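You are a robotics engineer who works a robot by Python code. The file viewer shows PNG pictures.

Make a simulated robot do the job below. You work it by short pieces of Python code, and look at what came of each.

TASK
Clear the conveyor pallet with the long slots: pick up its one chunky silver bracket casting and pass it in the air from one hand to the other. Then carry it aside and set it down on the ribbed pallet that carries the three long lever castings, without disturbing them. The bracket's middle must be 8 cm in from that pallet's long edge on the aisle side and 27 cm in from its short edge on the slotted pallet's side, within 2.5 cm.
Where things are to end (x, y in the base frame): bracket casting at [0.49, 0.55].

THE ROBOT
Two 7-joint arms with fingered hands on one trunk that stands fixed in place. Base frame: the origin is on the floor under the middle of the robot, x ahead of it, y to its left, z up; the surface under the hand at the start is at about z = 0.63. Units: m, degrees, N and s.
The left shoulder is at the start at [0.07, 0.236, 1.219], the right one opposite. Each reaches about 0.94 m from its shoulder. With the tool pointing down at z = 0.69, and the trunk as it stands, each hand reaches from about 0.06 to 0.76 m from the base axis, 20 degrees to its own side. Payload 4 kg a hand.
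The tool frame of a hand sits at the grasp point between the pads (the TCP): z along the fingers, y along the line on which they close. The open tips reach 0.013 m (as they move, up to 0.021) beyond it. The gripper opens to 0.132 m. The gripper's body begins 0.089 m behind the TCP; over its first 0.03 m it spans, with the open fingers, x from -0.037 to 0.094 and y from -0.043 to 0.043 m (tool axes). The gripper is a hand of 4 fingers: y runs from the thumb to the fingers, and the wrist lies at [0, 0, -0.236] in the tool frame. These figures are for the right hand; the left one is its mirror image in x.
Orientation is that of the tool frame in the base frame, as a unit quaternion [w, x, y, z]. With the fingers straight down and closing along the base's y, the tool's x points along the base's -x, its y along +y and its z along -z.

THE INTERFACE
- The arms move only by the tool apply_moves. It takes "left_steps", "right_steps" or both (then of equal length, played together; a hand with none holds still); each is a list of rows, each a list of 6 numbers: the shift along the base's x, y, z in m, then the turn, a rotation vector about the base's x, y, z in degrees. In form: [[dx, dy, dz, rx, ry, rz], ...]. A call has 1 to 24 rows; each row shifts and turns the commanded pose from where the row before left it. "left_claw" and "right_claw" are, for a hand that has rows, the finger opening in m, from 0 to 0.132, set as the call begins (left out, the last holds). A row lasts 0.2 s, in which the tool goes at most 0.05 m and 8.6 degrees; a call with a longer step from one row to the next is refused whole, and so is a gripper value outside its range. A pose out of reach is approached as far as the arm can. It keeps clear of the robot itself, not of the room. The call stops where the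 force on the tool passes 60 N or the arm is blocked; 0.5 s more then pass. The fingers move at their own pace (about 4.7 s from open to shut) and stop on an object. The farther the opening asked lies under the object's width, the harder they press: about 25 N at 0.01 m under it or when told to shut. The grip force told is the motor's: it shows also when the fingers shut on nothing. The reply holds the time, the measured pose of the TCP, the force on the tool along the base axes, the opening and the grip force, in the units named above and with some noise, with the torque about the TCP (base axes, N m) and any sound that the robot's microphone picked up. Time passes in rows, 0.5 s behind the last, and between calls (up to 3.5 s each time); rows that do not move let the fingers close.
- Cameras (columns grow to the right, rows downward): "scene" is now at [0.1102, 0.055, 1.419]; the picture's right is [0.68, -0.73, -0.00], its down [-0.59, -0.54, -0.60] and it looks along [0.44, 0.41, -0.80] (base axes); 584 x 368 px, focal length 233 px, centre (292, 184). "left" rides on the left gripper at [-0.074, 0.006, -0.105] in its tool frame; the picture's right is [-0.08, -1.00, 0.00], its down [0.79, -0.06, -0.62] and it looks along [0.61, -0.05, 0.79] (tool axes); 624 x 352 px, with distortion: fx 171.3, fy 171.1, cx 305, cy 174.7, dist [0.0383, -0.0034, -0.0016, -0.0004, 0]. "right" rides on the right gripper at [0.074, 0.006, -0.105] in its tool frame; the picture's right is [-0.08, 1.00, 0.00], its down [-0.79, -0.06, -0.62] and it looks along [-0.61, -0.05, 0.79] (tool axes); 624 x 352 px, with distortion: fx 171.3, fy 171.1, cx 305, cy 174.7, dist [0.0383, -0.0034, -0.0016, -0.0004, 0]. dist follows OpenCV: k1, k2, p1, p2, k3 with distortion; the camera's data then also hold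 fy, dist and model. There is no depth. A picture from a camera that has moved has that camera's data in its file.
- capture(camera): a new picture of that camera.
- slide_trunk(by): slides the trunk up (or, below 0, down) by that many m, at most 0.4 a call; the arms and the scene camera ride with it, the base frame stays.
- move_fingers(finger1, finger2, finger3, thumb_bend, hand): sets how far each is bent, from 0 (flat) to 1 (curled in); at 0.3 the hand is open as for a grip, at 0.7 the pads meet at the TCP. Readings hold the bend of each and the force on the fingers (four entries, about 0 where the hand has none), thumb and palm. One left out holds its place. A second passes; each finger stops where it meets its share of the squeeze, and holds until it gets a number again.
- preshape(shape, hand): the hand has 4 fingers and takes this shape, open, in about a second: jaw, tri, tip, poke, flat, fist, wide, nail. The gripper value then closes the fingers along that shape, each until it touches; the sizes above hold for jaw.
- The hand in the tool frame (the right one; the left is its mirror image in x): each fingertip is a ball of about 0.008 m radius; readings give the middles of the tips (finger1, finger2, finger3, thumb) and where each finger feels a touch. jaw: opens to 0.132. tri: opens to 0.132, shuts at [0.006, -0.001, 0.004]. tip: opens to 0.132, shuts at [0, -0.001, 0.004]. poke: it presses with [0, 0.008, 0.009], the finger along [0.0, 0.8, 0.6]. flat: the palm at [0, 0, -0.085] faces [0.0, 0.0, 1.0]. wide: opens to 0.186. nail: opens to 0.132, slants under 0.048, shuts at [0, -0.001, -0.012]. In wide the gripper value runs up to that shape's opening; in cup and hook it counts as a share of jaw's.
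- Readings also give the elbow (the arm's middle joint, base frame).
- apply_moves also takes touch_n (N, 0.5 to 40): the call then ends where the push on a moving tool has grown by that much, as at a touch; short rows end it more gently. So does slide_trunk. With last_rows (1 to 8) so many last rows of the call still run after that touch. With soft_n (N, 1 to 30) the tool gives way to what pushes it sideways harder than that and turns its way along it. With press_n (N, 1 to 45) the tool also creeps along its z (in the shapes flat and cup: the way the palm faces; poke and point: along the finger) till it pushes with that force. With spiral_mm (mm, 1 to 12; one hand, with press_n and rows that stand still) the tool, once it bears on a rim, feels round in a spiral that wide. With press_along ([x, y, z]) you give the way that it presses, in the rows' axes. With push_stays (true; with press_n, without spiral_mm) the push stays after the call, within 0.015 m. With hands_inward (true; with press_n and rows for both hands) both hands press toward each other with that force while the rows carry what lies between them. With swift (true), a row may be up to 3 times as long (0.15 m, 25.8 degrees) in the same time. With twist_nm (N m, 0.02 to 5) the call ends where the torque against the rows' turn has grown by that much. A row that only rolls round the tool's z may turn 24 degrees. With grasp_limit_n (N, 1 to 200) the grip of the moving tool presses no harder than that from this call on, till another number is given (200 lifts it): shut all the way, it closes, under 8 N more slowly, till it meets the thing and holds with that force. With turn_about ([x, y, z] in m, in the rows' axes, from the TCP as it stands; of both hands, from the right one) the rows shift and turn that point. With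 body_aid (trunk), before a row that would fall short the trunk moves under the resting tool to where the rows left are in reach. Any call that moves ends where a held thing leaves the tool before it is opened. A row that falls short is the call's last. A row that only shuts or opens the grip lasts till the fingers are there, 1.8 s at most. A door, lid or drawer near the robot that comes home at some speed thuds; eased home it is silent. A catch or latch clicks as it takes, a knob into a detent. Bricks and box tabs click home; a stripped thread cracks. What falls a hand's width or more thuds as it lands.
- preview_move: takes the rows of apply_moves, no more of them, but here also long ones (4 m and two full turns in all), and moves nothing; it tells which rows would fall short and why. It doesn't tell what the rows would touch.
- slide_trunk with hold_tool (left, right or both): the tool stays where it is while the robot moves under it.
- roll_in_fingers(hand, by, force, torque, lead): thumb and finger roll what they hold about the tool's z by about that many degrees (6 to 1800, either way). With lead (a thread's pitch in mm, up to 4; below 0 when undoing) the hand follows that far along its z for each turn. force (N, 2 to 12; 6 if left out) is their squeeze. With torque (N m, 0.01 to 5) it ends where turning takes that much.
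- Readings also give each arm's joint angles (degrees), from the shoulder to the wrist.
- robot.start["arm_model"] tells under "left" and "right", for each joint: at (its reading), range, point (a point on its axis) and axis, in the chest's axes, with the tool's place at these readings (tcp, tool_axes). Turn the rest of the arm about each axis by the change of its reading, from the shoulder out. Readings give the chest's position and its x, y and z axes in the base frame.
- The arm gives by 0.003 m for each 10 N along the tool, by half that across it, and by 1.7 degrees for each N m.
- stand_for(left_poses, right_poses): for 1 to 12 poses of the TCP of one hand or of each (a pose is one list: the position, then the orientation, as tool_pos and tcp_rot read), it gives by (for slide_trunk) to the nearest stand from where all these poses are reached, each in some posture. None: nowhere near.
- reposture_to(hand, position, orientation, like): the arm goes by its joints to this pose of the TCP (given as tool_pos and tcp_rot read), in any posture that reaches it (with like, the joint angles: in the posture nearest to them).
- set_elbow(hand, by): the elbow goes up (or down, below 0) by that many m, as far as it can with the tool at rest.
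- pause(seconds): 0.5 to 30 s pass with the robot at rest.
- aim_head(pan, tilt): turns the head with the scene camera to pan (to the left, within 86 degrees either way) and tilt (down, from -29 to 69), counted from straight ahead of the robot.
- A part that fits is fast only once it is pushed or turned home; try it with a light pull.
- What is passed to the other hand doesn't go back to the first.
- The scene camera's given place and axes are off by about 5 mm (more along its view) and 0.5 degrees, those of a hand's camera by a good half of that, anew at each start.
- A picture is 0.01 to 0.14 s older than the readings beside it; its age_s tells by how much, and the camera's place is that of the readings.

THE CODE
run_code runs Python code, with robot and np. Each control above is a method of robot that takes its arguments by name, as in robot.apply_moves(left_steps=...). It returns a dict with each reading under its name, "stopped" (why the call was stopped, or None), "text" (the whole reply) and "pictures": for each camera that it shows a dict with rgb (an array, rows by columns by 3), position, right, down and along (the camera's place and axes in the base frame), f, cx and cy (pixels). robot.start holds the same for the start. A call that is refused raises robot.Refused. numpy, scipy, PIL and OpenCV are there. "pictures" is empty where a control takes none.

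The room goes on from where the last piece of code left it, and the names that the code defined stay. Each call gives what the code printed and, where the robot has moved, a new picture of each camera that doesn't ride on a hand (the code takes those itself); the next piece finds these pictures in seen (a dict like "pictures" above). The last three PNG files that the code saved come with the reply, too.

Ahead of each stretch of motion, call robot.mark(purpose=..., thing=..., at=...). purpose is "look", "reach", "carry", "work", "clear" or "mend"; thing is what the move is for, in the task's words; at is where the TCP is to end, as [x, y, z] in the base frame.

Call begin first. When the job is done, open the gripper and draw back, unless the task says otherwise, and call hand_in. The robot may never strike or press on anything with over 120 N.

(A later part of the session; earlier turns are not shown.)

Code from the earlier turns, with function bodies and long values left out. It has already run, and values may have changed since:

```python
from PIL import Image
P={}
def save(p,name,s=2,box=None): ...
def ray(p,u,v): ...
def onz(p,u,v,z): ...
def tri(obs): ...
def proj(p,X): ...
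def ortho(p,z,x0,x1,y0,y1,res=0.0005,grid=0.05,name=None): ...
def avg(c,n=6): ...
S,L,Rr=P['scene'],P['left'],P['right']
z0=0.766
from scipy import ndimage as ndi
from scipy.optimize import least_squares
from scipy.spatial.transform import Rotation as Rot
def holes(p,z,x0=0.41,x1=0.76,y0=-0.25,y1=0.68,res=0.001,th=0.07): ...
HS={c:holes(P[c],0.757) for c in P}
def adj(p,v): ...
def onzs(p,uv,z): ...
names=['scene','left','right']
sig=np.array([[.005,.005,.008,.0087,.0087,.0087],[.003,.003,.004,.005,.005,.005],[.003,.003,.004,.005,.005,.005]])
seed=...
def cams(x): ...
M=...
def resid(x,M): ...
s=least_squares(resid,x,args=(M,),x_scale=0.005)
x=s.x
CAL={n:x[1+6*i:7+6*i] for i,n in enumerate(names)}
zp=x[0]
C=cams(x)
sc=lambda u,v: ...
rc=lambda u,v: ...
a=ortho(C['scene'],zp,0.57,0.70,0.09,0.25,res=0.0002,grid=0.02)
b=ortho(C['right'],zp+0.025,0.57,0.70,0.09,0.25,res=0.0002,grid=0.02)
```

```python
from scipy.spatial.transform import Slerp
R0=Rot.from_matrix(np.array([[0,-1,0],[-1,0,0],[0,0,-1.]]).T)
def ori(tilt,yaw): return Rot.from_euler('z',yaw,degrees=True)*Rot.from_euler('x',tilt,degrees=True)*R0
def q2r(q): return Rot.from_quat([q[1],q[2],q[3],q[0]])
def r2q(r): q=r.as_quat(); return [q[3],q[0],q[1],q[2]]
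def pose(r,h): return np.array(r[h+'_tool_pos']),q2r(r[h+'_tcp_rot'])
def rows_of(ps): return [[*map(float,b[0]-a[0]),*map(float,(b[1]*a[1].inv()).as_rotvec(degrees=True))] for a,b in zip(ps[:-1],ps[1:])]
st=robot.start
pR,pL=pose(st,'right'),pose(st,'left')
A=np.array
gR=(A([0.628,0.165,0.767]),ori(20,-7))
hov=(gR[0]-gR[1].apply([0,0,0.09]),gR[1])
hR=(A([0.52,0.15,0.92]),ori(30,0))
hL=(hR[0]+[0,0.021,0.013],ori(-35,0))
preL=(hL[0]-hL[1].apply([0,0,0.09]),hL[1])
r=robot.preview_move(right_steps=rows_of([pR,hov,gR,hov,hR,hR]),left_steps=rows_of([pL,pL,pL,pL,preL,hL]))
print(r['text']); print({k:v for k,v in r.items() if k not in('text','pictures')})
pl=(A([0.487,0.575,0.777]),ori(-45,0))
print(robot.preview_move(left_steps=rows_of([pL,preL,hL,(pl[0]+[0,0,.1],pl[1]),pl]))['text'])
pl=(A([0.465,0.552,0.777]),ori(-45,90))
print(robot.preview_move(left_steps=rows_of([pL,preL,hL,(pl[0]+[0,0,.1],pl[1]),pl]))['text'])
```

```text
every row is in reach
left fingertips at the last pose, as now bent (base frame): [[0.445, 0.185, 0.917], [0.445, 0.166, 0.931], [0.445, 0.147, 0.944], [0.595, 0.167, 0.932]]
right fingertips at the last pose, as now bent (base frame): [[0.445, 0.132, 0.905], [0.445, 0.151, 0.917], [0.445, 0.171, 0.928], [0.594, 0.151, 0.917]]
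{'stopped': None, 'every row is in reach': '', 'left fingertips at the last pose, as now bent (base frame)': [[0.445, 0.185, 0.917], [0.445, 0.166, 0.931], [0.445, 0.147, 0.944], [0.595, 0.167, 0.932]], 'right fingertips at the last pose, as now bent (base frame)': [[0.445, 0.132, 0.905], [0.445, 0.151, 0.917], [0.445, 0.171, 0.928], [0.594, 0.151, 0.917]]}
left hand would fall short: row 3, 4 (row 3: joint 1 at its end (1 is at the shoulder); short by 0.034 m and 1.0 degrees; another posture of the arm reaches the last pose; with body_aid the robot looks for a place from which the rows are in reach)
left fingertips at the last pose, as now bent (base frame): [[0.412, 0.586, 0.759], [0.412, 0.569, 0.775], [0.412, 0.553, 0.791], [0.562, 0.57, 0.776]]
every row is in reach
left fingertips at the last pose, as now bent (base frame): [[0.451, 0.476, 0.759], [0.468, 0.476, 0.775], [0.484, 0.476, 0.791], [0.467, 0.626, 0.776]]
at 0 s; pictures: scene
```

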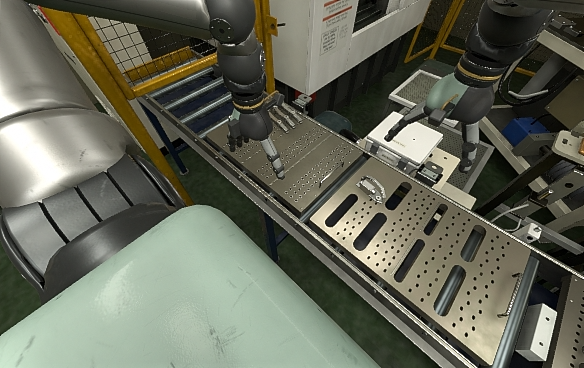

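```python
for tR,tL,d in [(0,0,0.0),(15,-15,0.025),(20,-20,0.025),(25,-25,0.025),(30,-30,0.02)]:
    hR=(A([0.52,0.15,0.92]),ori(tR,0));hL=(hR[0]+[0,d,0.005],ori(tL,0));preL=(hL[0]-hL[1].apply([0,0,0.09]),hL[1])
    r=robot.preview_move(right_steps=rows_of([pR,hov,gR,hov,hR,hR]),left_steps=rows_of([pL,pL,pL,pL,preL,hL]))
    print(tR,tL,d,r['text'].split('left fingertips')[0])
# finger sizes from the right camera
p=P['right']
for X in [[0.023,0.074,0.005],[0,0.074,0.005],[-0.023,0.074,0.005],[0,-0.076,0.004]]:
    print(proj(p,pR[0]+pR[1].apply(X))*2.5, (proj(C['scene'],pR[0]+pR[1].apply(X))-[370,0])*6,(proj(C['scene'],pL[0]+pL[1].apply(X))-[200,60])*6)
```

```text
0 0 0.0 left hand would fall short: row 4, 5 (row 4: the arm would meet the other arm; short by 0.063 m and 19.0 degrees; the last pose is in reach with the trunk moved by 0.15 m; with body_aid the robot looks for a place from which the rows are in reach)
right hand would fall short: row 4 (row 4: the arm would meet the other arm; short by 0.034 m and 6.0 degrees; another posture of the arm reaches the last pose; with body_aid the robot looks for a place from which the rows are in reach)

15 -15 0.025 every row is in reach

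20 -20 0.025 every row is in reach

25 -25 0.025 every row is in reach

30 -30 0.02 every row is in reach

[[1041.3266  315.3916]] [[111.6388 825.144 ]] [[193.9542 532.6566]]
[[1015.2865  390.5333]] [[143.0799 793.5454]] [[235.9975 505.048 ]]
[[994.9872 450.1339]] [[173.3137 763.1601]] [[276.674 478.337]]
[[520.5063 424.5536]] [[ 567.5526 1004.9517]] [[481.4102 688.8581]]
at 0 s; pictures: scene
```

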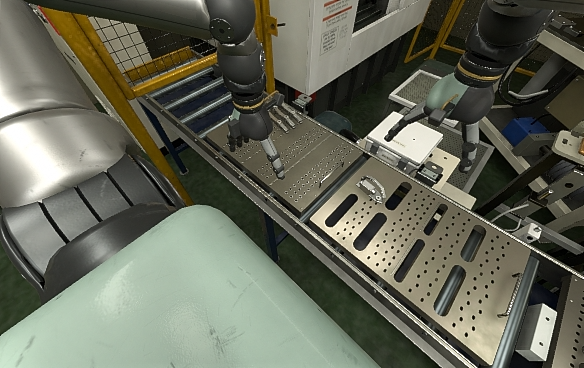

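```python
from scipy.interpolate import CubicSpline
def ease(n,a=0.25):
    t=np.linspace(0,1,2001);v=np.minimum(1,np.minimum(t,1-t)/a);v=np.sin(v*np.pi/2);s=np.cumsum(v);s=(s-s[0])/(s[-1]-s[0])
    return np.interp(np.linspace(0,1,n+1),t,s)
def bez(pts,s):
    pts=[A(p,float) for p in pts]
    while len(pts)>1: pts=[a*(1-s)+b*s for a,b in zip(pts[:-1],pts[1:])]
    return pts[0]
def path(a,b,n,via=(),r0=0.0,r1=1.0):
    sl=Slerp([0,1],Rot.concatenate([a[1],b[1]]))
    return [(bez([a[0],*via,b[0]],s),sl(float(np.clip((s-r0)/(r1-r0),0,1)))) for s in ease(n)]
def show(r,hs=('left','right')):
    print('t',r['time'],'stopped',r['stopped'])
    for h in hs:
        for k in r:
            if k.startswith(h+'_'): print(' ',k,r[k])
    for k in r:
        if not k.startswith(('left_','right_')) and k not in('text','pictures','time','stopped','chest axes'): print(' ',k,r[k])
def chk(rows): rows=A(rows);print(len(rows),np.linalg.norm(rows[:,:3],axis=1).max(),np.linalg.norm(rows[:,3:],axis=1).max())
hov=(gR[0]-gR[1].apply([0,0,0.075]),gR[1])
rows=rows_of(path(pR,hov,15,via=[hov[0]-gR[1].apply([0,0,0.09])]));chk(rows)
pv=robot.preview_move(right_steps=rows)['text'];print(pv)
assert pv.startswith('every row')
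robot.mark(purpose='reach',thing='bracket casting',at=gR[0].tolist())
r=robot.apply_moves(right_steps=rows);show(r,['right'])
cR=hov;cL=pL
R1=avg('right');save(R1,'a.png',2.5)
```

```text
15 0.024430957239985184 6.913272853873555
every row is in reach
right fingertips at the last pose, as now bent (base frame): [[0.548, 0.128, 0.826], [0.55, 0.149, 0.834], [0.553, 0.171, 0.842], [0.698, 0.131, 0.834]]
t 4.1 stopped None
  right_tool_pos [0.6248, 0.1385, 0.8398]
  right_tcp_rot [0.127, -0.65, 0.74, 0.116]
  right_contact_force [0.0, -0.5, 0.2]
  right_moment [0.06, 0.0, -0.02]
  right_gripper_width 0.132
  right_finger_force 0.2
  right_shape jaw
  right_bend [0.3, 0.3, 0.3, 0.3]
  right_finger forces [0.0, 0.0, 0.1, 0.0, 0.0, 0.0]
  right_fingertips [[0.0219, 0.0743, 0.005], [0.0008, 0.0736, 0.0057], [-0.0235, 0.0751, 0.0056], [0.0, -0.0755, 0.0044]]
  right_joint angles [97.1, -7.9, -126.4, 58.5, -38.0, 27.5, -2.0]
  right_elbow [0.4095, -0.164, 1.2429]
  right joints allow a turn about the tool's z of [240.0, -190.0]
  trunk travel left (down, up) [-0.698, 0.242]
  chest position [0.0041, 0.0027, 1.2188]
  head pan, tilt [42.8, 52.8]
at 4 s; pictures: scene, a.png
```

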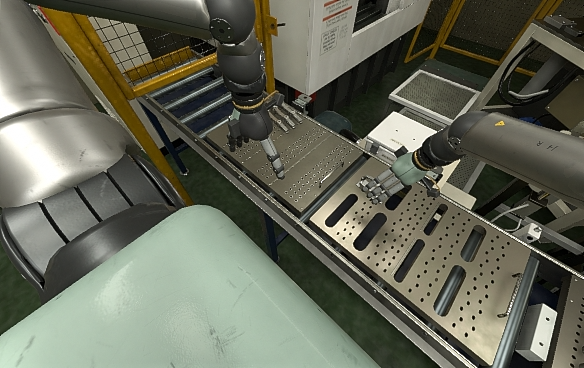

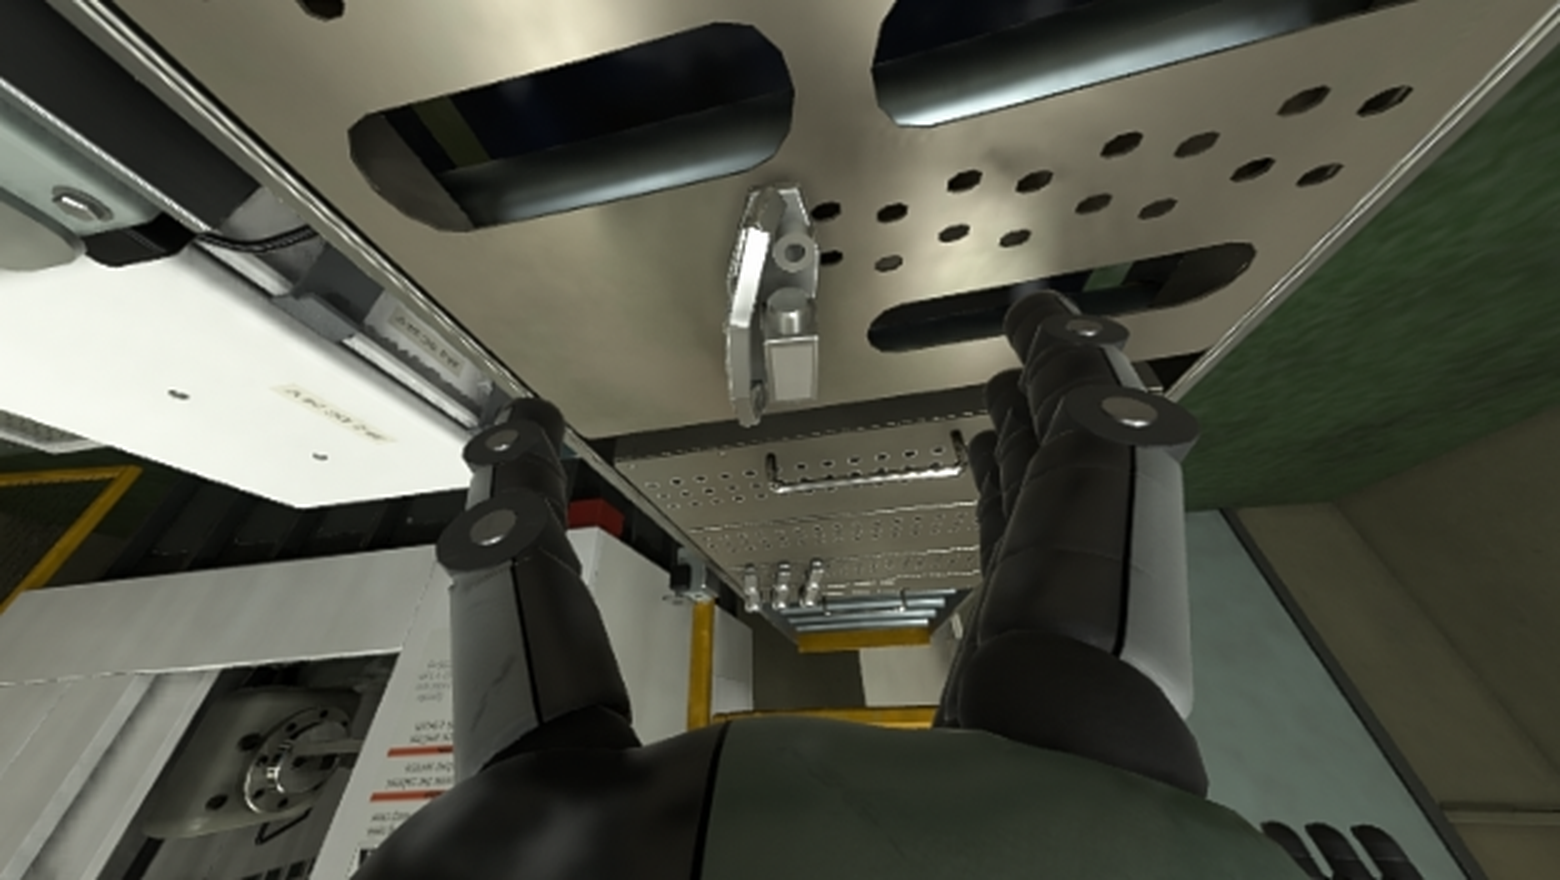

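```python
save(R1,'a.png',10,(275,65,345,178))
H1=[((826,210),(0.598,0.130)),((892,212),(0.573,0.137)),((964,181),(0.549,0.130)),((1034,181),(0.525,0.137)),((1122,143),(0.501,0.130)),((1196,143),(0.477,0.137)),((1305,100),(0.453,0.130)),((888,263),(0.573,0.157)),((954,233),(0.549,0.149)),((1015,238),(0.525,0.157)),((1093,203),(0.501,0.149)),((1157,208),(0.477,0.157))]
R1c=adj(R1,CAL['right'])
W=onzs(C['right'],HS['right'][1],zp)
pts=[(826,210),(892,212),(964,181),(1034,181),(1122,143),(1196,143),(1305,100),(888,263),(954,233),(1015,238),(1093,203),(1157,208),(1253,169),(1320,174),(1385,100)]
M2=[]
for u,v in pts:
    X=onz(R1c,u/2.5,v/2.5,zp);j=np.linalg.norm(W-X,axis=1).argmin();print(X,W[j]-X)
    if np.linalg.norm(W[j]-X)<0.008: M2.append((A([u,v])/2.5,HS['right'][1][j]))
def resid2(x):
    C=cams(x);q=adj(R1,x[13:19])
    return np.r_[np.ravel([(proj(C['right'],onz(q,*a,x[0]))[0]-b)/0.5 for a,b in M2]),resid(x,M)]
s=least_squares(resid2,x,x_scale=0.005);x=s.x
print(x[0],s.fun[:2*len(M2)],s.fun[-18:],np.sqrt(np.linalg.inv(s.jac.T@s.jac)[0,0]))
CAL={n:x[1+6*i:7+6*i] for i,n in enumerate(names)};zp=x[0];C=cams(x);R1c=adj(R1,CAL['right'])
ims=[np.hstack([ortho(q,zp+h,0.59,0.67,0.10,0.23,res=0.00025,grid=0.02) for q in (C['scene'],C['right'],R1c)]) for h in (0.012,0.024,0.034)]
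Image.fromarray(np.vstack(ims)).save('b.png')
```

```text
[0.5946 0.13   0.7501] [ 0.0056 -0.0014  0.    ]
[0.5697 0.1366 0.7501] [ 0.0053 -0.0018  0.    ]
[0.5448 0.131  0.7501] [ 0.0053 -0.0021  0.    ]
[0.5198 0.1371 0.7501] [ 0.0057 -0.0022  0.    ]
[0.4947 0.1309 0.7501] [ 0.0061 -0.0018  0.    ]
[0.47   0.1371 0.7501] [ 0.0061 -0.0021  0.    ]
[0.4443 0.1315 0.7501] [ 0.0071 -0.0024  0.    ]
[0.5701 0.1592 0.7501] [ 0.005  -0.0023  0.    ]
[0.5447 0.1514 0.7501] [ 0.0054 -0.0025  0.    ]
[0.5198 0.1597 0.7501] [ 0.0059 -0.0028  0.    ]
[0.4949 0.1514 0.7501] [ 0.0059 -0.0026  0.    ]
[0.4698 0.1598 0.7501] [ 0.0061 -0.0026  0.    ]
[0.4445 0.152  0.7501] [ 0.0069 -0.0029  0.    ]
[0.4194 0.1602 0.7501] [ 0.032 -0.011  0.   ]
[0.4194 0.1378 0.7501] [ 0.0321 -0.0088  0.    ]
0.7522324736763147 [-0.6198 -0.7482 -0.3679 -0.1698 -0.062   0.1061 -0.0161  0.1086 -0.3156
 -0.0016 -0.1393  0.494   0.3183 -0.5998 -0.2144  0.0753  0.0738  0.023
  0.2457 -0.1599  0.1447  0.2362  0.049   0.4468  0.4909 -0.2943] [-0.0329  0.7996  1.0499 -1.4339  0.0265 -0.4706  0.5852  0.5273 -0.5962
  2.2033  0.3098  0.038  -1.2249 -0.7951 -0.4465  0.5015 -0.2746  0.2968] 0.0025022085289265967
at 4 s; pictures: a.png, b.png
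```

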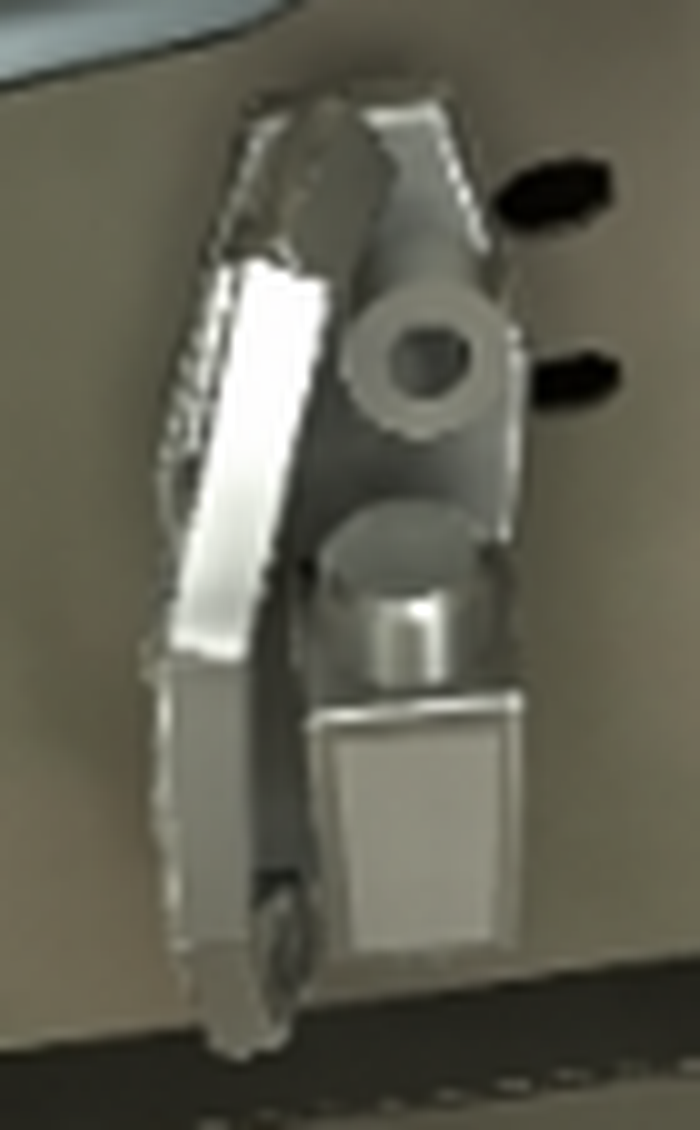

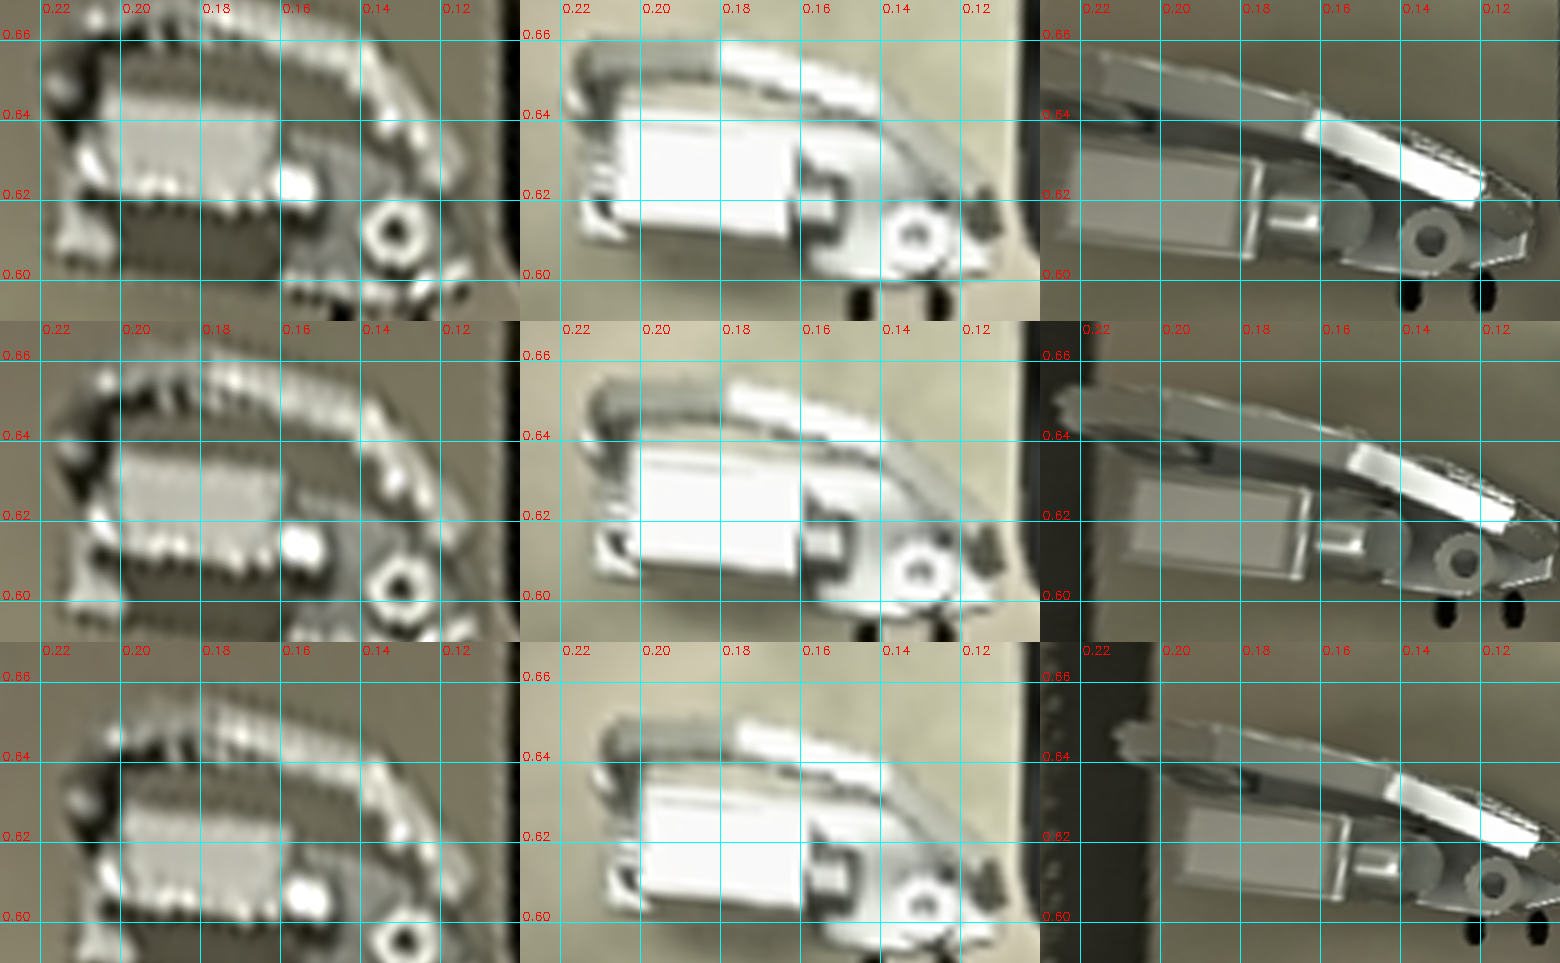

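```python
nc=lambda u,v:(R1c,275+u/10,65+v/10)
for n,o in [('boss',[sc(458,453),rc(266,253),nc(425,360)]),('blk NR',[sc(380,368),rc(435,238),nc(522,700)]),('blk FR',[sc(425,330),rc(420,360),nc(308,718)]),('blk NL',[sc(265,278),rc(648,240),nc(515,955)]),('blk FL',[sc(305,235),rc(635,368),nc(330,965)]),('k1',[sc(515,340),rc(318,415),nc(208,655)]),('k2',[sc(420,245),rc(505,455),nc(218,940)]),('end',[sc(325,195),rc(670,440),nc(240,1050)]),('tipNR',[sc(500,512),rc(172,218),nc(437,108)])]:
    X,e=tri(o);print(n,X,round(X[2]-zp,4),np.round(e,4),tri(o[1:])[0])
robot.mark(purpose='reach',thing='bracket casting',at=[0.624,0.160,0.781])
r=robot.preshape(shape='tri',hand='right');show(r,['right'])
R2=avg('right');save(R2,'a.png',2.5)
```

```text
boss [0.6103 0.1311 0.766 ] 0.0137 [0.0007 0.0005 0.0003] [0.6102 0.1305 0.7663]
blk NR [0.6054 0.1596 0.7834] 0.0312 [0.0011 0.001  0.0007] [0.6052 0.1605 0.7815]
blk FR [0.6277 0.1582 0.7816] 0.0294 [0.0005 0.0007 0.0004] [0.6278 0.1589 0.7808]
blk NL [0.6092 0.199  0.7851] 0.0329 [0.0006 0.0015 0.001 ] [0.6091 0.1997 0.7842]
blk FL [0.633 0.2   0.782] 0.0298 [0.0003 0.0003 0.0001] [0.6331 0.2004 0.7815]
k1 [0.6329 0.1372 0.7923] 0.0401 [0.0009 0.0008 0.    ] [0.6332 0.1381 0.7914]
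k2 [0.641  0.1725 0.7966] 0.0444 [0.0014 0.0013 0.0003] [0.6414 0.1733 0.7967]
end [0.645  0.2044 0.789 ] 0.0368 [0.0026 0.0023 0.001 ] [0.6461 0.2073 0.7875]
tipNR [0.6057 0.1132 0.7588] 0.0066 [0.0014 0.0012 0.0008] [0.6056 0.1133 0.7566]
t 5.0 stopped None
  right_tool_pos [0.6247, 0.1381, 0.8398]
  right_tcp_rot [0.128, -0.65, 0.74, 0.117]
  right_contact_force [0.3, -0.3, 0.4]
  right_moment [-0.02, -0.03, 0.04]
  right_gripper_width 0.1321
  right_finger_force 0.0
  right_shape tri
  right_bend [0.3, 0.3, 0.06, 0.28]
  right_finger forces [0.1, 0.0, 0.1, 0.0, 0.0, 0.1]
  right_fingertips [[0.0219, 0.0743, 0.005], [0.0008, 0.0736, 0.0057], [-0.0234, 0.0995, -0.0095], [-0.0002, -0.076, 0.0044]]
  right_joint angles [97.1, -7.8, -126.4, 58.6, -38.1, 27.4, -2.0]
  right_elbow [0.4095, -0.164, 1.2429]
  trunk travel left (down, up) [-0.698, 0.242]
  chest position [0.0041, 0.0027, 1.2188]
  head pan, tilt [42.8, 52.8]
at 5 s; pictures: scene, a.png
```

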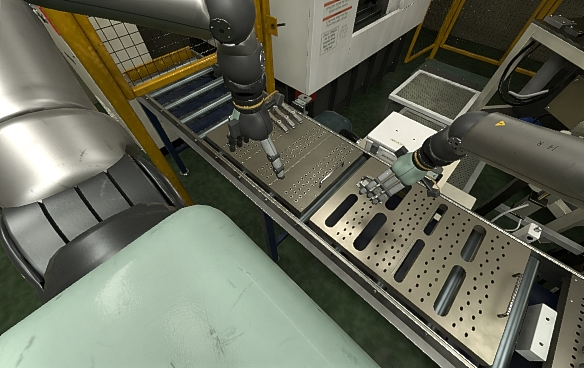

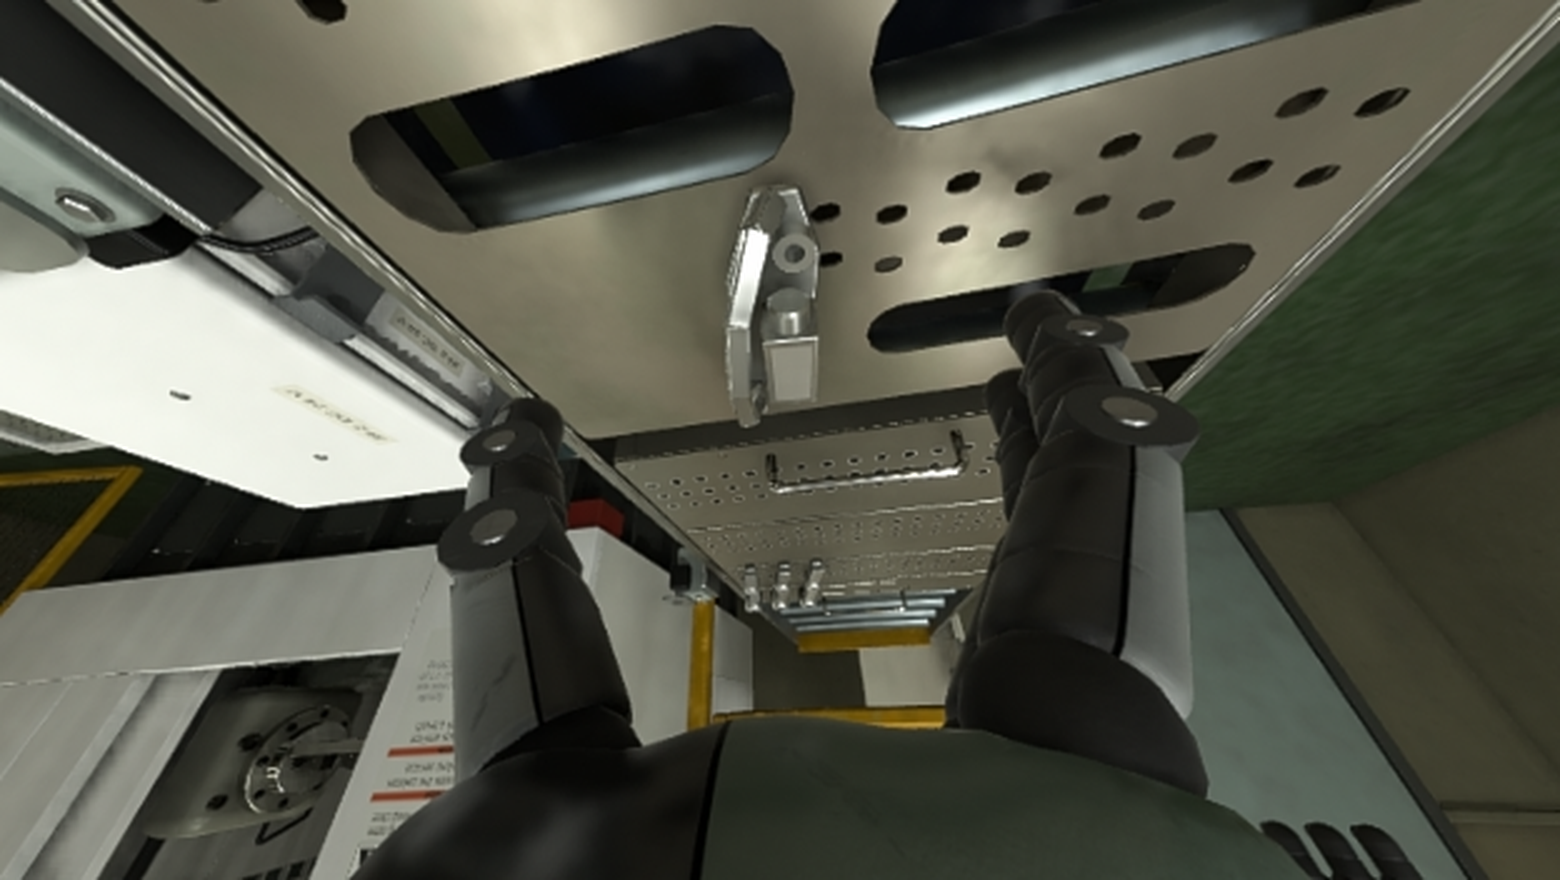

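```python
o=ori(20,-7)
gR=(A([0.6238,0.1637,zp+0.0185])-o.apply([0,0,0.011]),o);print(gR[0])
cur=pose(r,'right')
rows=rows_of(path(cur,gR,11));chk(rows)
robot.mark(purpose='reach',thing='bracket casting',at=gR[0].tolist())
r=robot.apply_moves(right_steps=rows,right_claw=0.056);show(r,['right'])
cur=pose(r,'right');print(cur[0]+cur[1].apply(r['right_fingertips']))
R3=avg('right');save(R3,'a.png',2.5)
```

```text
[0.6233 0.16   0.7811]
11 0.006963796932417422 0.05743445870192054
t 7.5 stopped None
  right_tool_pos [0.6216, 0.1599, 0.7779]
  right_tcp_rot [0.128, -0.653, 0.737, 0.114]
  right_contact_force [-1.2, 0.3, 0.3]
  right_moment [0.03, 0.01, 0.03]
  right_gripper_width 0.0556
  right_finger_force 0.2
  right_shape tri
  right_bend [0.53, 0.53, 0.01, 0.53]
  right_finger forces [0.1, 0.0, 0.0, 0.0, 0.1, 0.0]
  right_fingertips [[0.0228, 0.0362, 0.0054], [0.0003, 0.0358, 0.0042], [-0.0225, 0.1029, -0.012], [-0.0006, -0.0372, 0.0045]]
  right_joint angles [86.7, -13.6, -124.1, 45.0, -41.9, 25.3, -10.5]
  right_elbow [0.4003, -0.1278, 1.1808]
  right joints allow a turn about the tool's z of [260.0, -180.0]
  trunk travel left (down, up) [-0.698, 0.242]
  chest position [0.0035, 0.0033, 1.2184]
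  head pan, tilt [42.8, 52.8]
[[0.5833 0.1448 0.7651]
 [0.5862 0.1653 0.7739]
 [0.5215 0.1893 0.7969]
 [0.6588 0.1575 0.7738]]
at 8 s; pictures: scene, a.png
```

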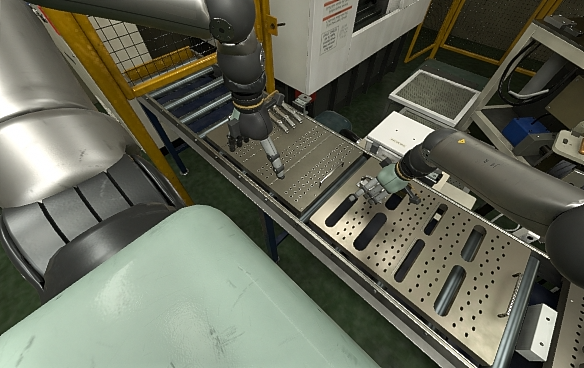

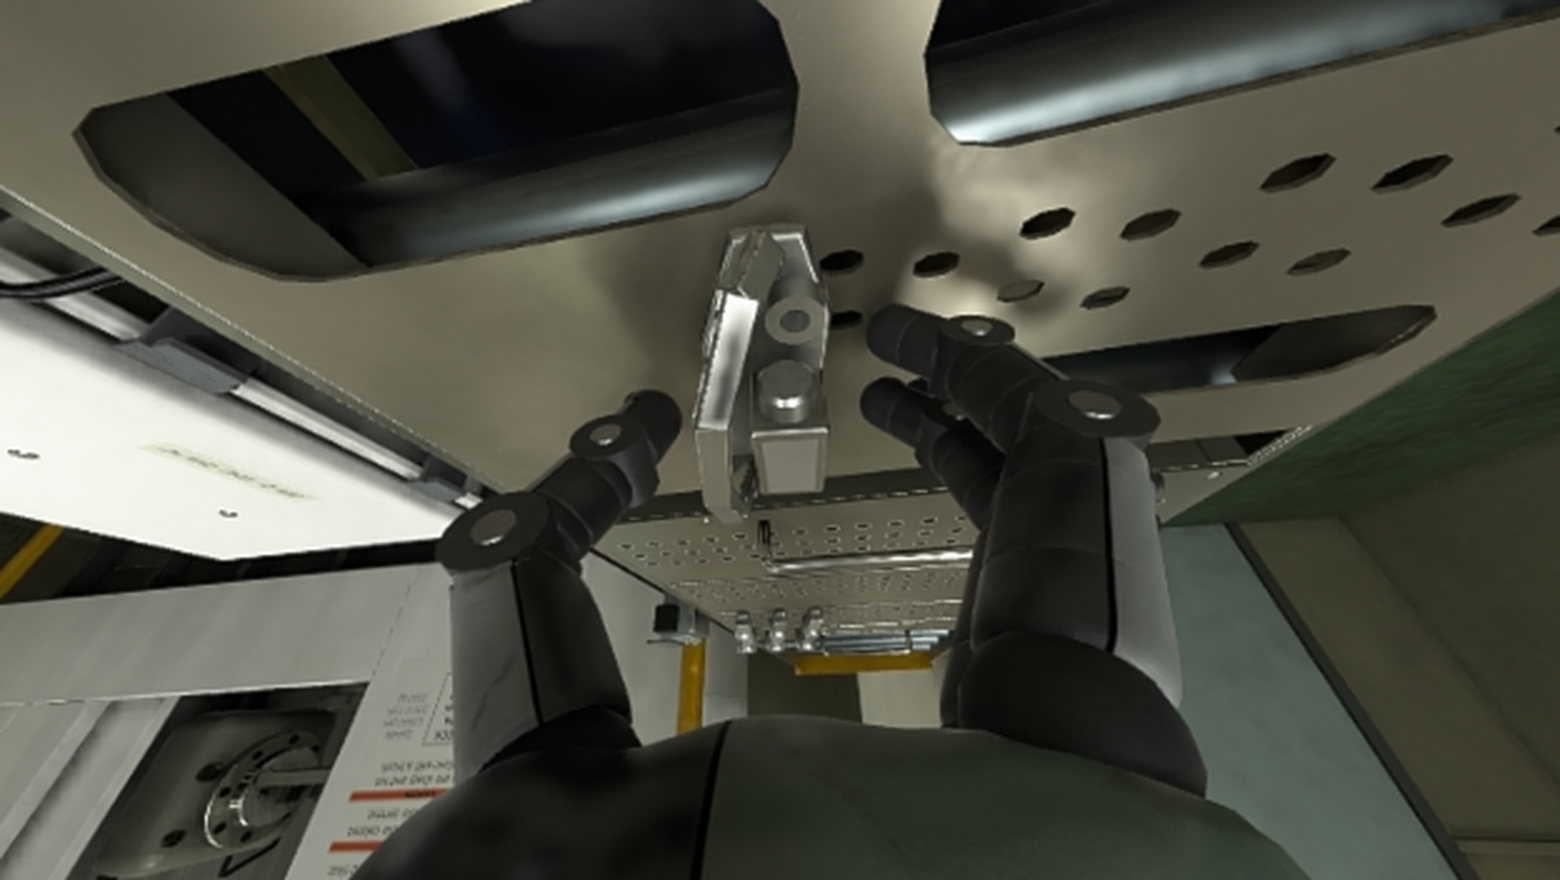

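```python
R3c=adj(R3,CAL['right'])
save(R3,'a.png',8,(245,80,385,215))
n3=lambda u,v:(R3c,u/2.5,v/2.5)
for n,o in [('boss',[rc(266,253),nc(425,360),n3(794,319)]),('blk NR',[rc(435,238),nc(522,700),n3(828,429)]),('blk FR',[rc(420,360),nc(308,718),n3(752,432)]),('blk NL',[rc(648,240),nc(515,955),n3(823,492)]),('k1',[rc(318,415),nc(208,655),n3(711,428)]),('tipNR',[rc(172,218),nc(437,108),n3(802,235)]),('hole',[(R1c,892/2.5,212/2.5),n3(936,264)]),('hole',[(R1c,964/2.5,181/2.5),n3(1047,222)]),('hole',[(R1c,1122/2.5,143/2.5),n3(1298,172)])]:
    X,e=tri(o);print(n,X,round(X[2]-zp,4),np.round(e,4),onz(*o[-1],X[2]))
def toolplane(p,ps,u,v,xt):
    o,d=ray(p,u/2.5,v/2.5);o=ps[1].inv().apply(o-ps[0]);d=ps[1].inv().apply(d);return o+d*(xt-o[0])/d[0]
print('f1',toolplane(R3c,cur,978,328,0.032),toolplane(R3c,cur,1096,405,0.033),'th',toolplane(R3c,cur,604,434,0.009),toolplane(R3c,cur,494,527,0.011))
print('open f1',toolplane(C['right'],pR,1083,330,0.032),toolplane(C['right'],pR,1126,411,0.033),'th',toolplane(C['right'],pR,502,441,0.009),toolplane(C['right'],pR,490,530,0.011))
```

```text
boss [0.6108 0.1307 0.7661] 0.0139 [0.0005 0.0007 0.0011] [0.6119 0.131  0.7661]
blk NR [0.6058 0.1607 0.7814] 0.0292 [0.0007 0.0004 0.001 ] [0.6068 0.1611 0.7814]
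blk FR [0.6284 0.159  0.7805] 0.0282 [0.0001 0.0009 0.0009] [0.6293 0.159  0.7805]
blk NL [0.61   0.2    0.7837] 0.0314 [0.0018 0.0008 0.0014] [0.6114 0.2002 0.7837]
k1 [0.6339 0.138  0.7915] 0.0392 [0.0006 0.0008 0.0013] [0.6353 0.1382 0.7915]
tipNR [0.6061 0.1135 0.7572] 0.005 [0.0012 0.0002 0.0014] [0.6073 0.1144 0.7572]
hole [0.5723 0.1343 0.7503] -0.0019 [0.001 0.001] [0.573  0.135  0.7503]
hole [0.5456 0.1311 0.7464] -0.0058 [0.0008 0.0008] [0.5458 0.1319 0.7464]
hole [0.4954 0.1303 0.7479] -0.0043 [0.0008 0.0008] [0.4954 0.1313 0.7479]
f1 [ 0.032   0.047  -0.0121] [ 0.033   0.0524 -0.0457] th [ 0.009  -0.0469 -0.0123] [ 0.011  -0.0594 -0.0453]
open f1 [ 0.032   0.0669 -0.0159] [ 0.033   0.0559 -0.0466] th [ 0.009  -0.0755 -0.011 ] [ 0.011  -0.0605 -0.0447]
at 8 s; pictures: a.png
```

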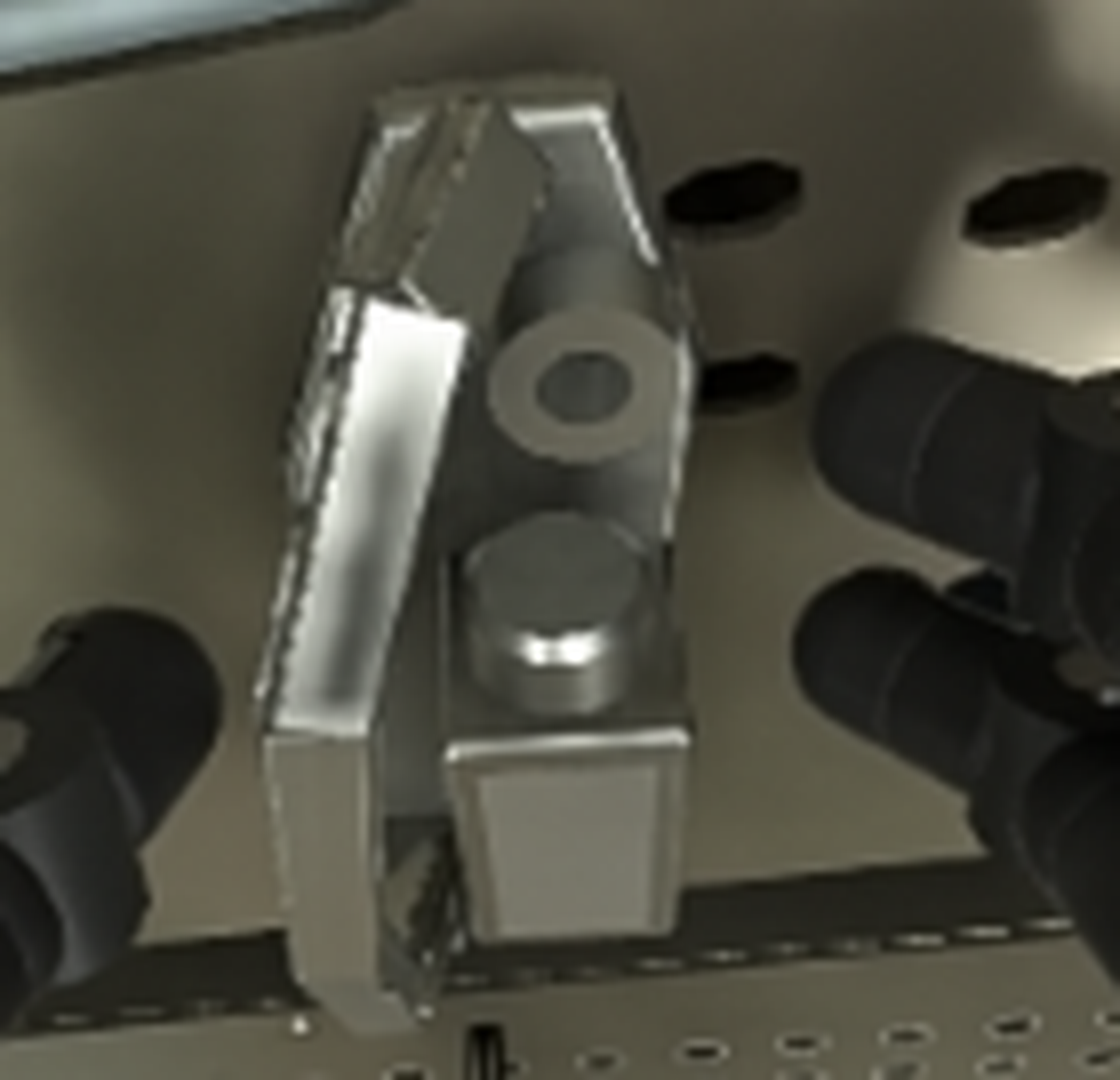

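```python
d=A([0.003,0.003,-0.005])
robot.mark(purpose='reach',thing='bracket casting',at=(cur[0]+d).tolist())
r=robot.apply_moves(right_steps=[[*d,0,0,0]],right_claw=0.048)
r=robot.apply_moves(right_steps=[[0]*6]*2,right_claw=0.0);show(r,['right'])
cur=pose(r,'right');print(cur[0]+cur[1].apply(r['right_fingertips']))
R4=avg('right');save(R4,'a.png',8,(245,80,385,215))
print(r['text'])
```

```text
t 11.2 stopped None
  right_tool_pos [0.6231, 0.1649, 0.7772]
  right_tcp_rot [0.127, -0.654, 0.737, 0.117]
  right_contact_force [-2.6, -1.0, 7.9]
  right_mean force [-2.39, -0.44, 7.76]
  right_moment [-0.16, 0.25, -0.05]
  right_gripper_width 0.0263
  right_finger_force 25.0
  right_shape tri
  right_bend [0.63, 0.6, 0.16, 0.66]
  right_finger forces [18.4, 12.6, 0.1, 0.2, 27.5, 0.0]
  right_fingertips [[0.023, 0.0195, 0.004], [-0.0003, 0.0248, 0.0047], [-0.0232, 0.0879, -0.0009], [-0.0001, -0.0112, -0.0004]]
  right_touch [[0.0215, 0.0193, 0.0108], [-0.0007, 0.0193, 0.004], None, [0.0015, -0.0065, 0.0041]]
  right_joint angles [85.9, -15.2, -125.1, 41.8, -41.8, 27.3, -10.9]
  right_elbow [0.3942, -0.1217, 1.1772]
  right joints allow a turn about the tool's z of [230.0, -180.0]
  trunk travel left (down, up) [-0.698, 0.242]
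  chest position [0.0024, 0.0019, 1.2175]
  head pan, tilt [42.8, 52.8]
[[0.6013 0.1471 0.7657]
 [0.5987 0.1697 0.773 ]
 [0.5384 0.1966 0.7865]
 [0.6342 0.1635 0.7775]]
time: 11.2
left_tool_pos: [0.3417, 0.3849, 0.9887]
left_tcp_rot: [-0.001, 0.0, 1.0, 0.0]
left_contact_force: [0.1, 0.9, -0.1]
left_mean force: [-0.2, -0.09, -0.05]
left_moment: [0.02, 0.0, -0.02]
left_gripper_width: 0.1319
left_finger_force: 0.1
left_shape: jaw
left_bend: [0.3, 0.3, 0.3, 0.3]
left_finger forces: [0.0, 0.1, 0.0, 0.0, 0.0, 0.1]
left_fingertips: [[-0.023, 0.0736, 0.0053], [-0.0002, 0.0736, 0.0052], [0.0226, 0.0735, 0.0048], [0.0005, -0.076, 0.0037]]
left_joint angles: [-5.3, 114.1, 10.2, 137.4, -74.6, 19.0, -126.8]
left_elbow: [0.1133, 0.5528, 1.3596]
right_tool_pos: [0.6231, 0.1649, 0.7772]
right_tcp_rot: [0.127, -0.654, 0.737, 0.117]
right_contact_force: [-2.6, -1.0, 7.9]
right_mean force: [-2.39, -0.44, 7.76]
right_moment: [-0.16, 0.25, -0.05]
right_gripper_width: 0.0263
right_finger_force: 25.0
right_shape: tri
right_bend: [0.63, 0.6, 0.16, 0.66]
right_finger forces: [18.4, 12.6, 0.1, 0.2, 27.5, 0.0]
right_fingertips: [[0.023, 0.0195, 0.004], [-0.0003, 0.0248, 0.0047], [-0.0232, 0.0879, -0.0009], [-0.0001, -0.0112, -0.0004]]
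right_touch: [[0.0215, 0.0193, 0.0108], [-0.0007, 0.0193, 0.004], -, [0.0015, -0.0065, 0.0041]]
right_joint angles: [85.9, -15.2, -125.1, 41.8, -41.8, 27.3, -10.9]
right_elbow: [0.3942, -0.1217, 1.1772]
right joints allow a turn about the tool's z of: [230.0, -180.0]
trunk travel left (down, up): [-0.698, 0.242]
chest position: [0.0024, 0.0019, 1.2175]
chest axes: [[1.0, 0.0, -0.0019], [0.0, 1.0, -0.0019], [0.0019, 0.0019, 1.0]]
head pan, tilt: [42.8, 52.8]
at 11 s; pictures: scene, a.png
```

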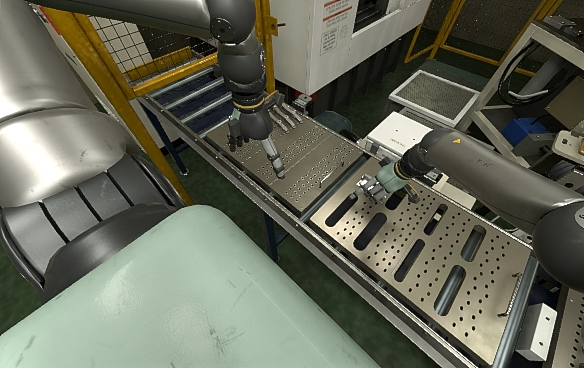

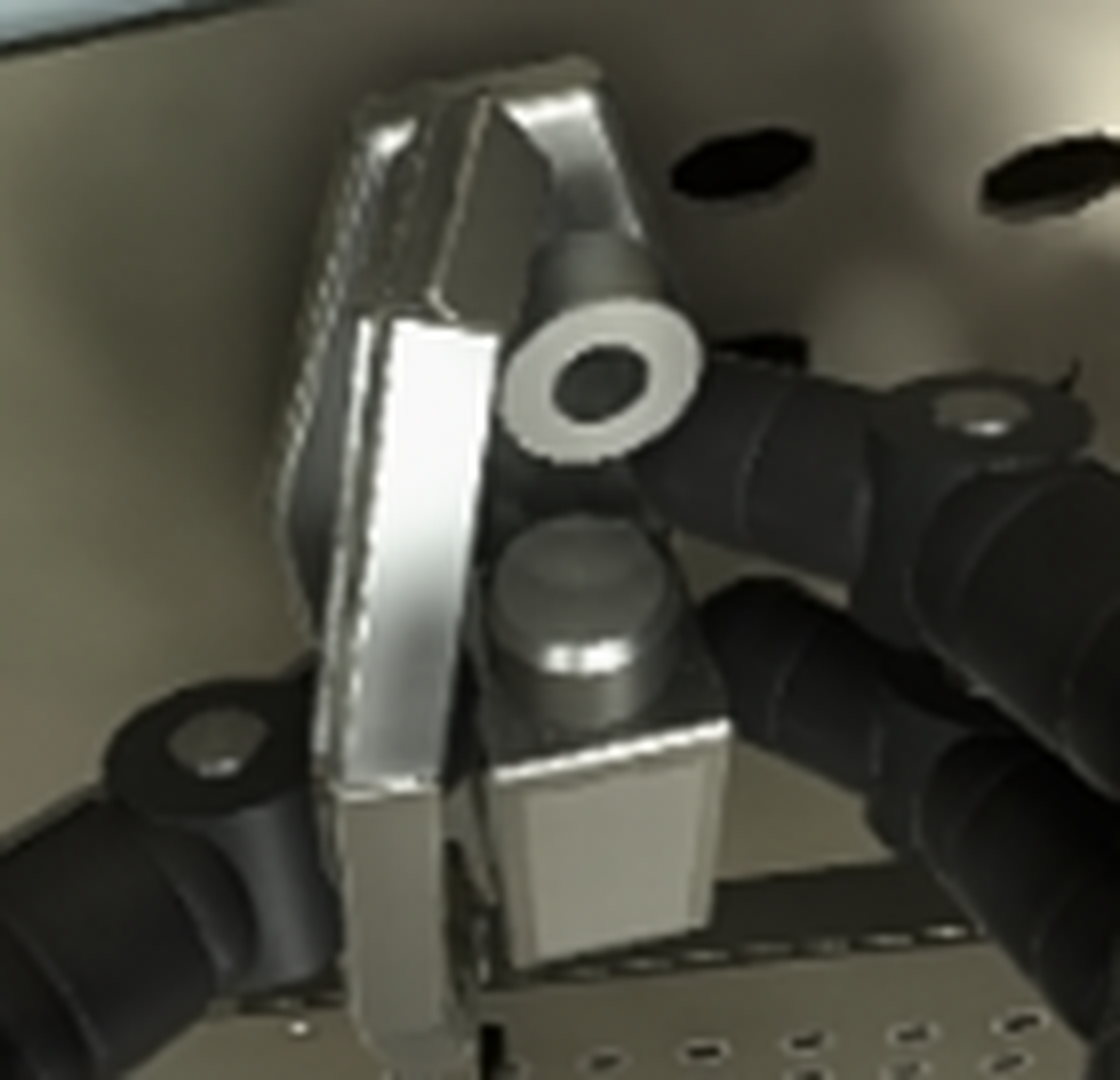

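```python
z8=lambda q,u,v:(q,245+u/8,80+v/8)
F={'boss':[rc(266,253),nc(425,360),z8(R3c,586,386)],
'NR':[rc(435,238),nc(522,700),z8(R3c,690,735)],
'FR':[rc(420,360),nc(308,718),z8(R3c,448,748)],
'NL':[rc(648,240),nc(515,955),z8(R3c,676,935)],
'FL':[rc(635,368),nc(330,965),z8(R3c,470,942)],
'k1':[rc(318,415),nc(208,655),z8(R3c,318,732)],
'k0':[rc(190,322),nc(285,275),z8(R3c,415,312)],
'tipNR':[rc(172,218),nc(437,108),z8(R3c,603,112)],
'k2':[sc(420,245),rc(505,455),nc(218,940),z8(R3c,335,985)]}
MOD={}
for k,o in F.items():
    X,e=tri(o);MOD[k]=onz(*o[-1],X[2]);print(k,MOD[k],np.round(e,4))
B0=A([0.626,0.166,0.750])
def fit(obs,T0):
    def f(v):
        Rm=Rot.from_rotvec(v[3:])*T0[1]
        return np.ravel([proj(q,T0[0]+v[:3]+Rm.apply(MOD[k]-B0))[0]-[u,w] for k,(q,u,w) in obs])
    s=least_squares(f,np.zeros(6),x_scale=[.001]*3+[.02]*3)
    T=(T0[0]+s.x[:3],Rot.from_rotvec(s.x[3:])*T0[1]);print('rms',np.std(s.fun),T[0],T[1].as_rotvec(degrees=True));return T
R4c=adj(R4,CAL['right'])
T4=fit([(k,z8(R4c,*uv)) for k,uv in dict(boss=(600,382),NR=(728,722),FR=(492,775),NL=(712,928),FL=(515,970),k1=(385,785),k0=(440,328),tipNR=(590,92)).items()],(B0,Rot.identity()))
def inB(T,X): return T[1].inv().apply(A(X)-T[0])+B0
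print(inB(T4,cur[0]+cur[1].apply(r['right_fingertips'])))
print(inB(T4,cur[0]+cur[1].apply([t for t in r['right_touch'] if t])))
S4=avg('scene');save(S4,'b.png',12,(340,160,410,215))
```

```text
boss [0.6115 0.1312 0.7666] [0.0005 0.0005 0.001 ]
NR [0.6068 0.1613 0.7816] [0.0007 0.0004 0.0011]
FR [0.6292 0.1592 0.781 ] [0.0002 0.0008 0.0009]
NL [0.6111 0.2002 0.7838] [0.0018 0.0007 0.0013]
FL [0.6356 0.201  0.7815] [0.0008 0.0008 0.0016]
k1 [0.6351 0.1383 0.7917] [0.0005 0.0007 0.0012]
k0 [0.6219 0.1157 0.7734] [0.0008 0.0004 0.0012]
tipNR [0.6075 0.1145 0.7571] [0.0013 0.0003 0.0015]
k2 [0.6441 0.1744 0.797 ] [0.0019 0.0009 0.0009 0.0021]
rms 0.3984782613398452 [0.6271 0.1665 0.7535] [-1.7643 -9.9088  0.8266]
[[0.6023 0.1465 0.7659]
 [0.6014 0.1689 0.7742]
 [0.5448 0.1961 0.7986]
 [0.6371 0.1622 0.7723]]
[[0.602  0.1504 0.7601]
 [0.6069 0.1683 0.774 ]
 [0.6317 0.163  0.7685]]
at 11 s; pictures: b.png
```

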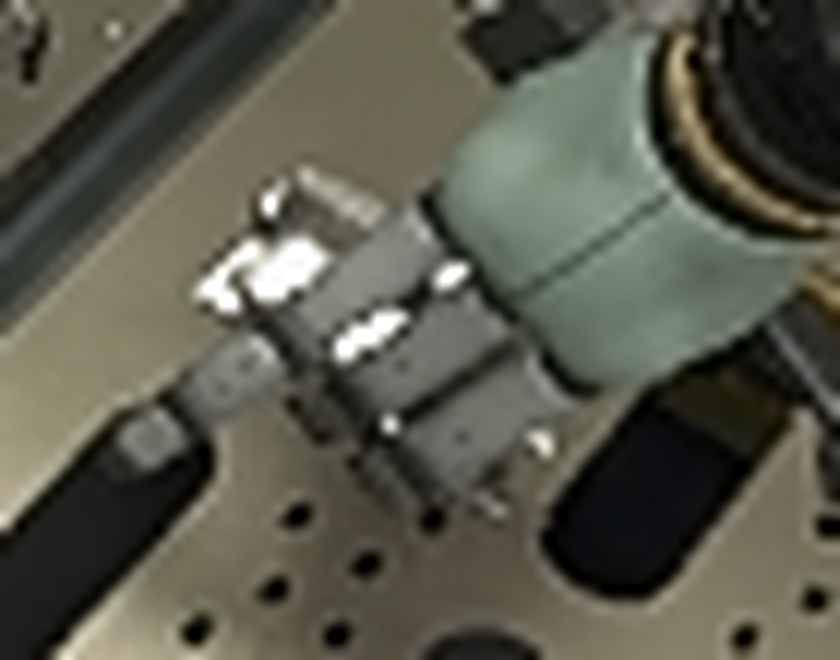

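```python
robot.mark(purpose='carry',thing='bracket casting',at=[0.52,0.17,0.92])
up=(cur[0]+[-0.005,0,0.04],cur[1])
r=robot.apply_moves(right_steps=rows_of(path(cur,up,5)));show(r,['right'])
cur=pose(r,'right')
R5=avg('right');save(R5,'a.png',8,(245,80,385,215))
```

```text
t 12.7 stopped None
  right_tool_pos [0.6195, 0.1643, 0.8137]
  right_tcp_rot [0.13, -0.654, 0.736, 0.114]
  right_contact_force [-0.4, -0.2, -2.2]
  right_moment [-0.06, 0.05, 0.0]
  right_gripper_width 0.0233
  right_finger_force 24.9
  right_shape tri
  right_bend [0.64, 0.61, 0.27, 0.66]
  right_finger forces [8.1, 13.7, 0.0, 0.0, 26.1, 0.0]
  right_fingertips [[0.0236, 0.0182, 0.0041], [-0.0003, 0.0235, 0.0053], [-0.0227, 0.0786, 0.0039], [0.0004, -0.0123, 0.0013]]
  right_touch [[0.0204, 0.0175, 0.0132], [-0.0003, 0.0193, 0.0032], None, [0.0021, -0.0095, 0.0055]]
  right_joint angles [90.7, -11.7, -121.1, 50.1, -44.2, 24.4, -9.2]
  right_elbow [0.4053, -0.1403, 1.2075]
  right joints allow a turn about the tool's z of [250.0, -190.0]
  trunk travel left (down, up) [-0.698, 0.242]
  chest position [0.004, 0.0017, 1.2187]
  head pan, tilt [42.8, 52.8]
at 13 s; pictures: scene, a.png
```

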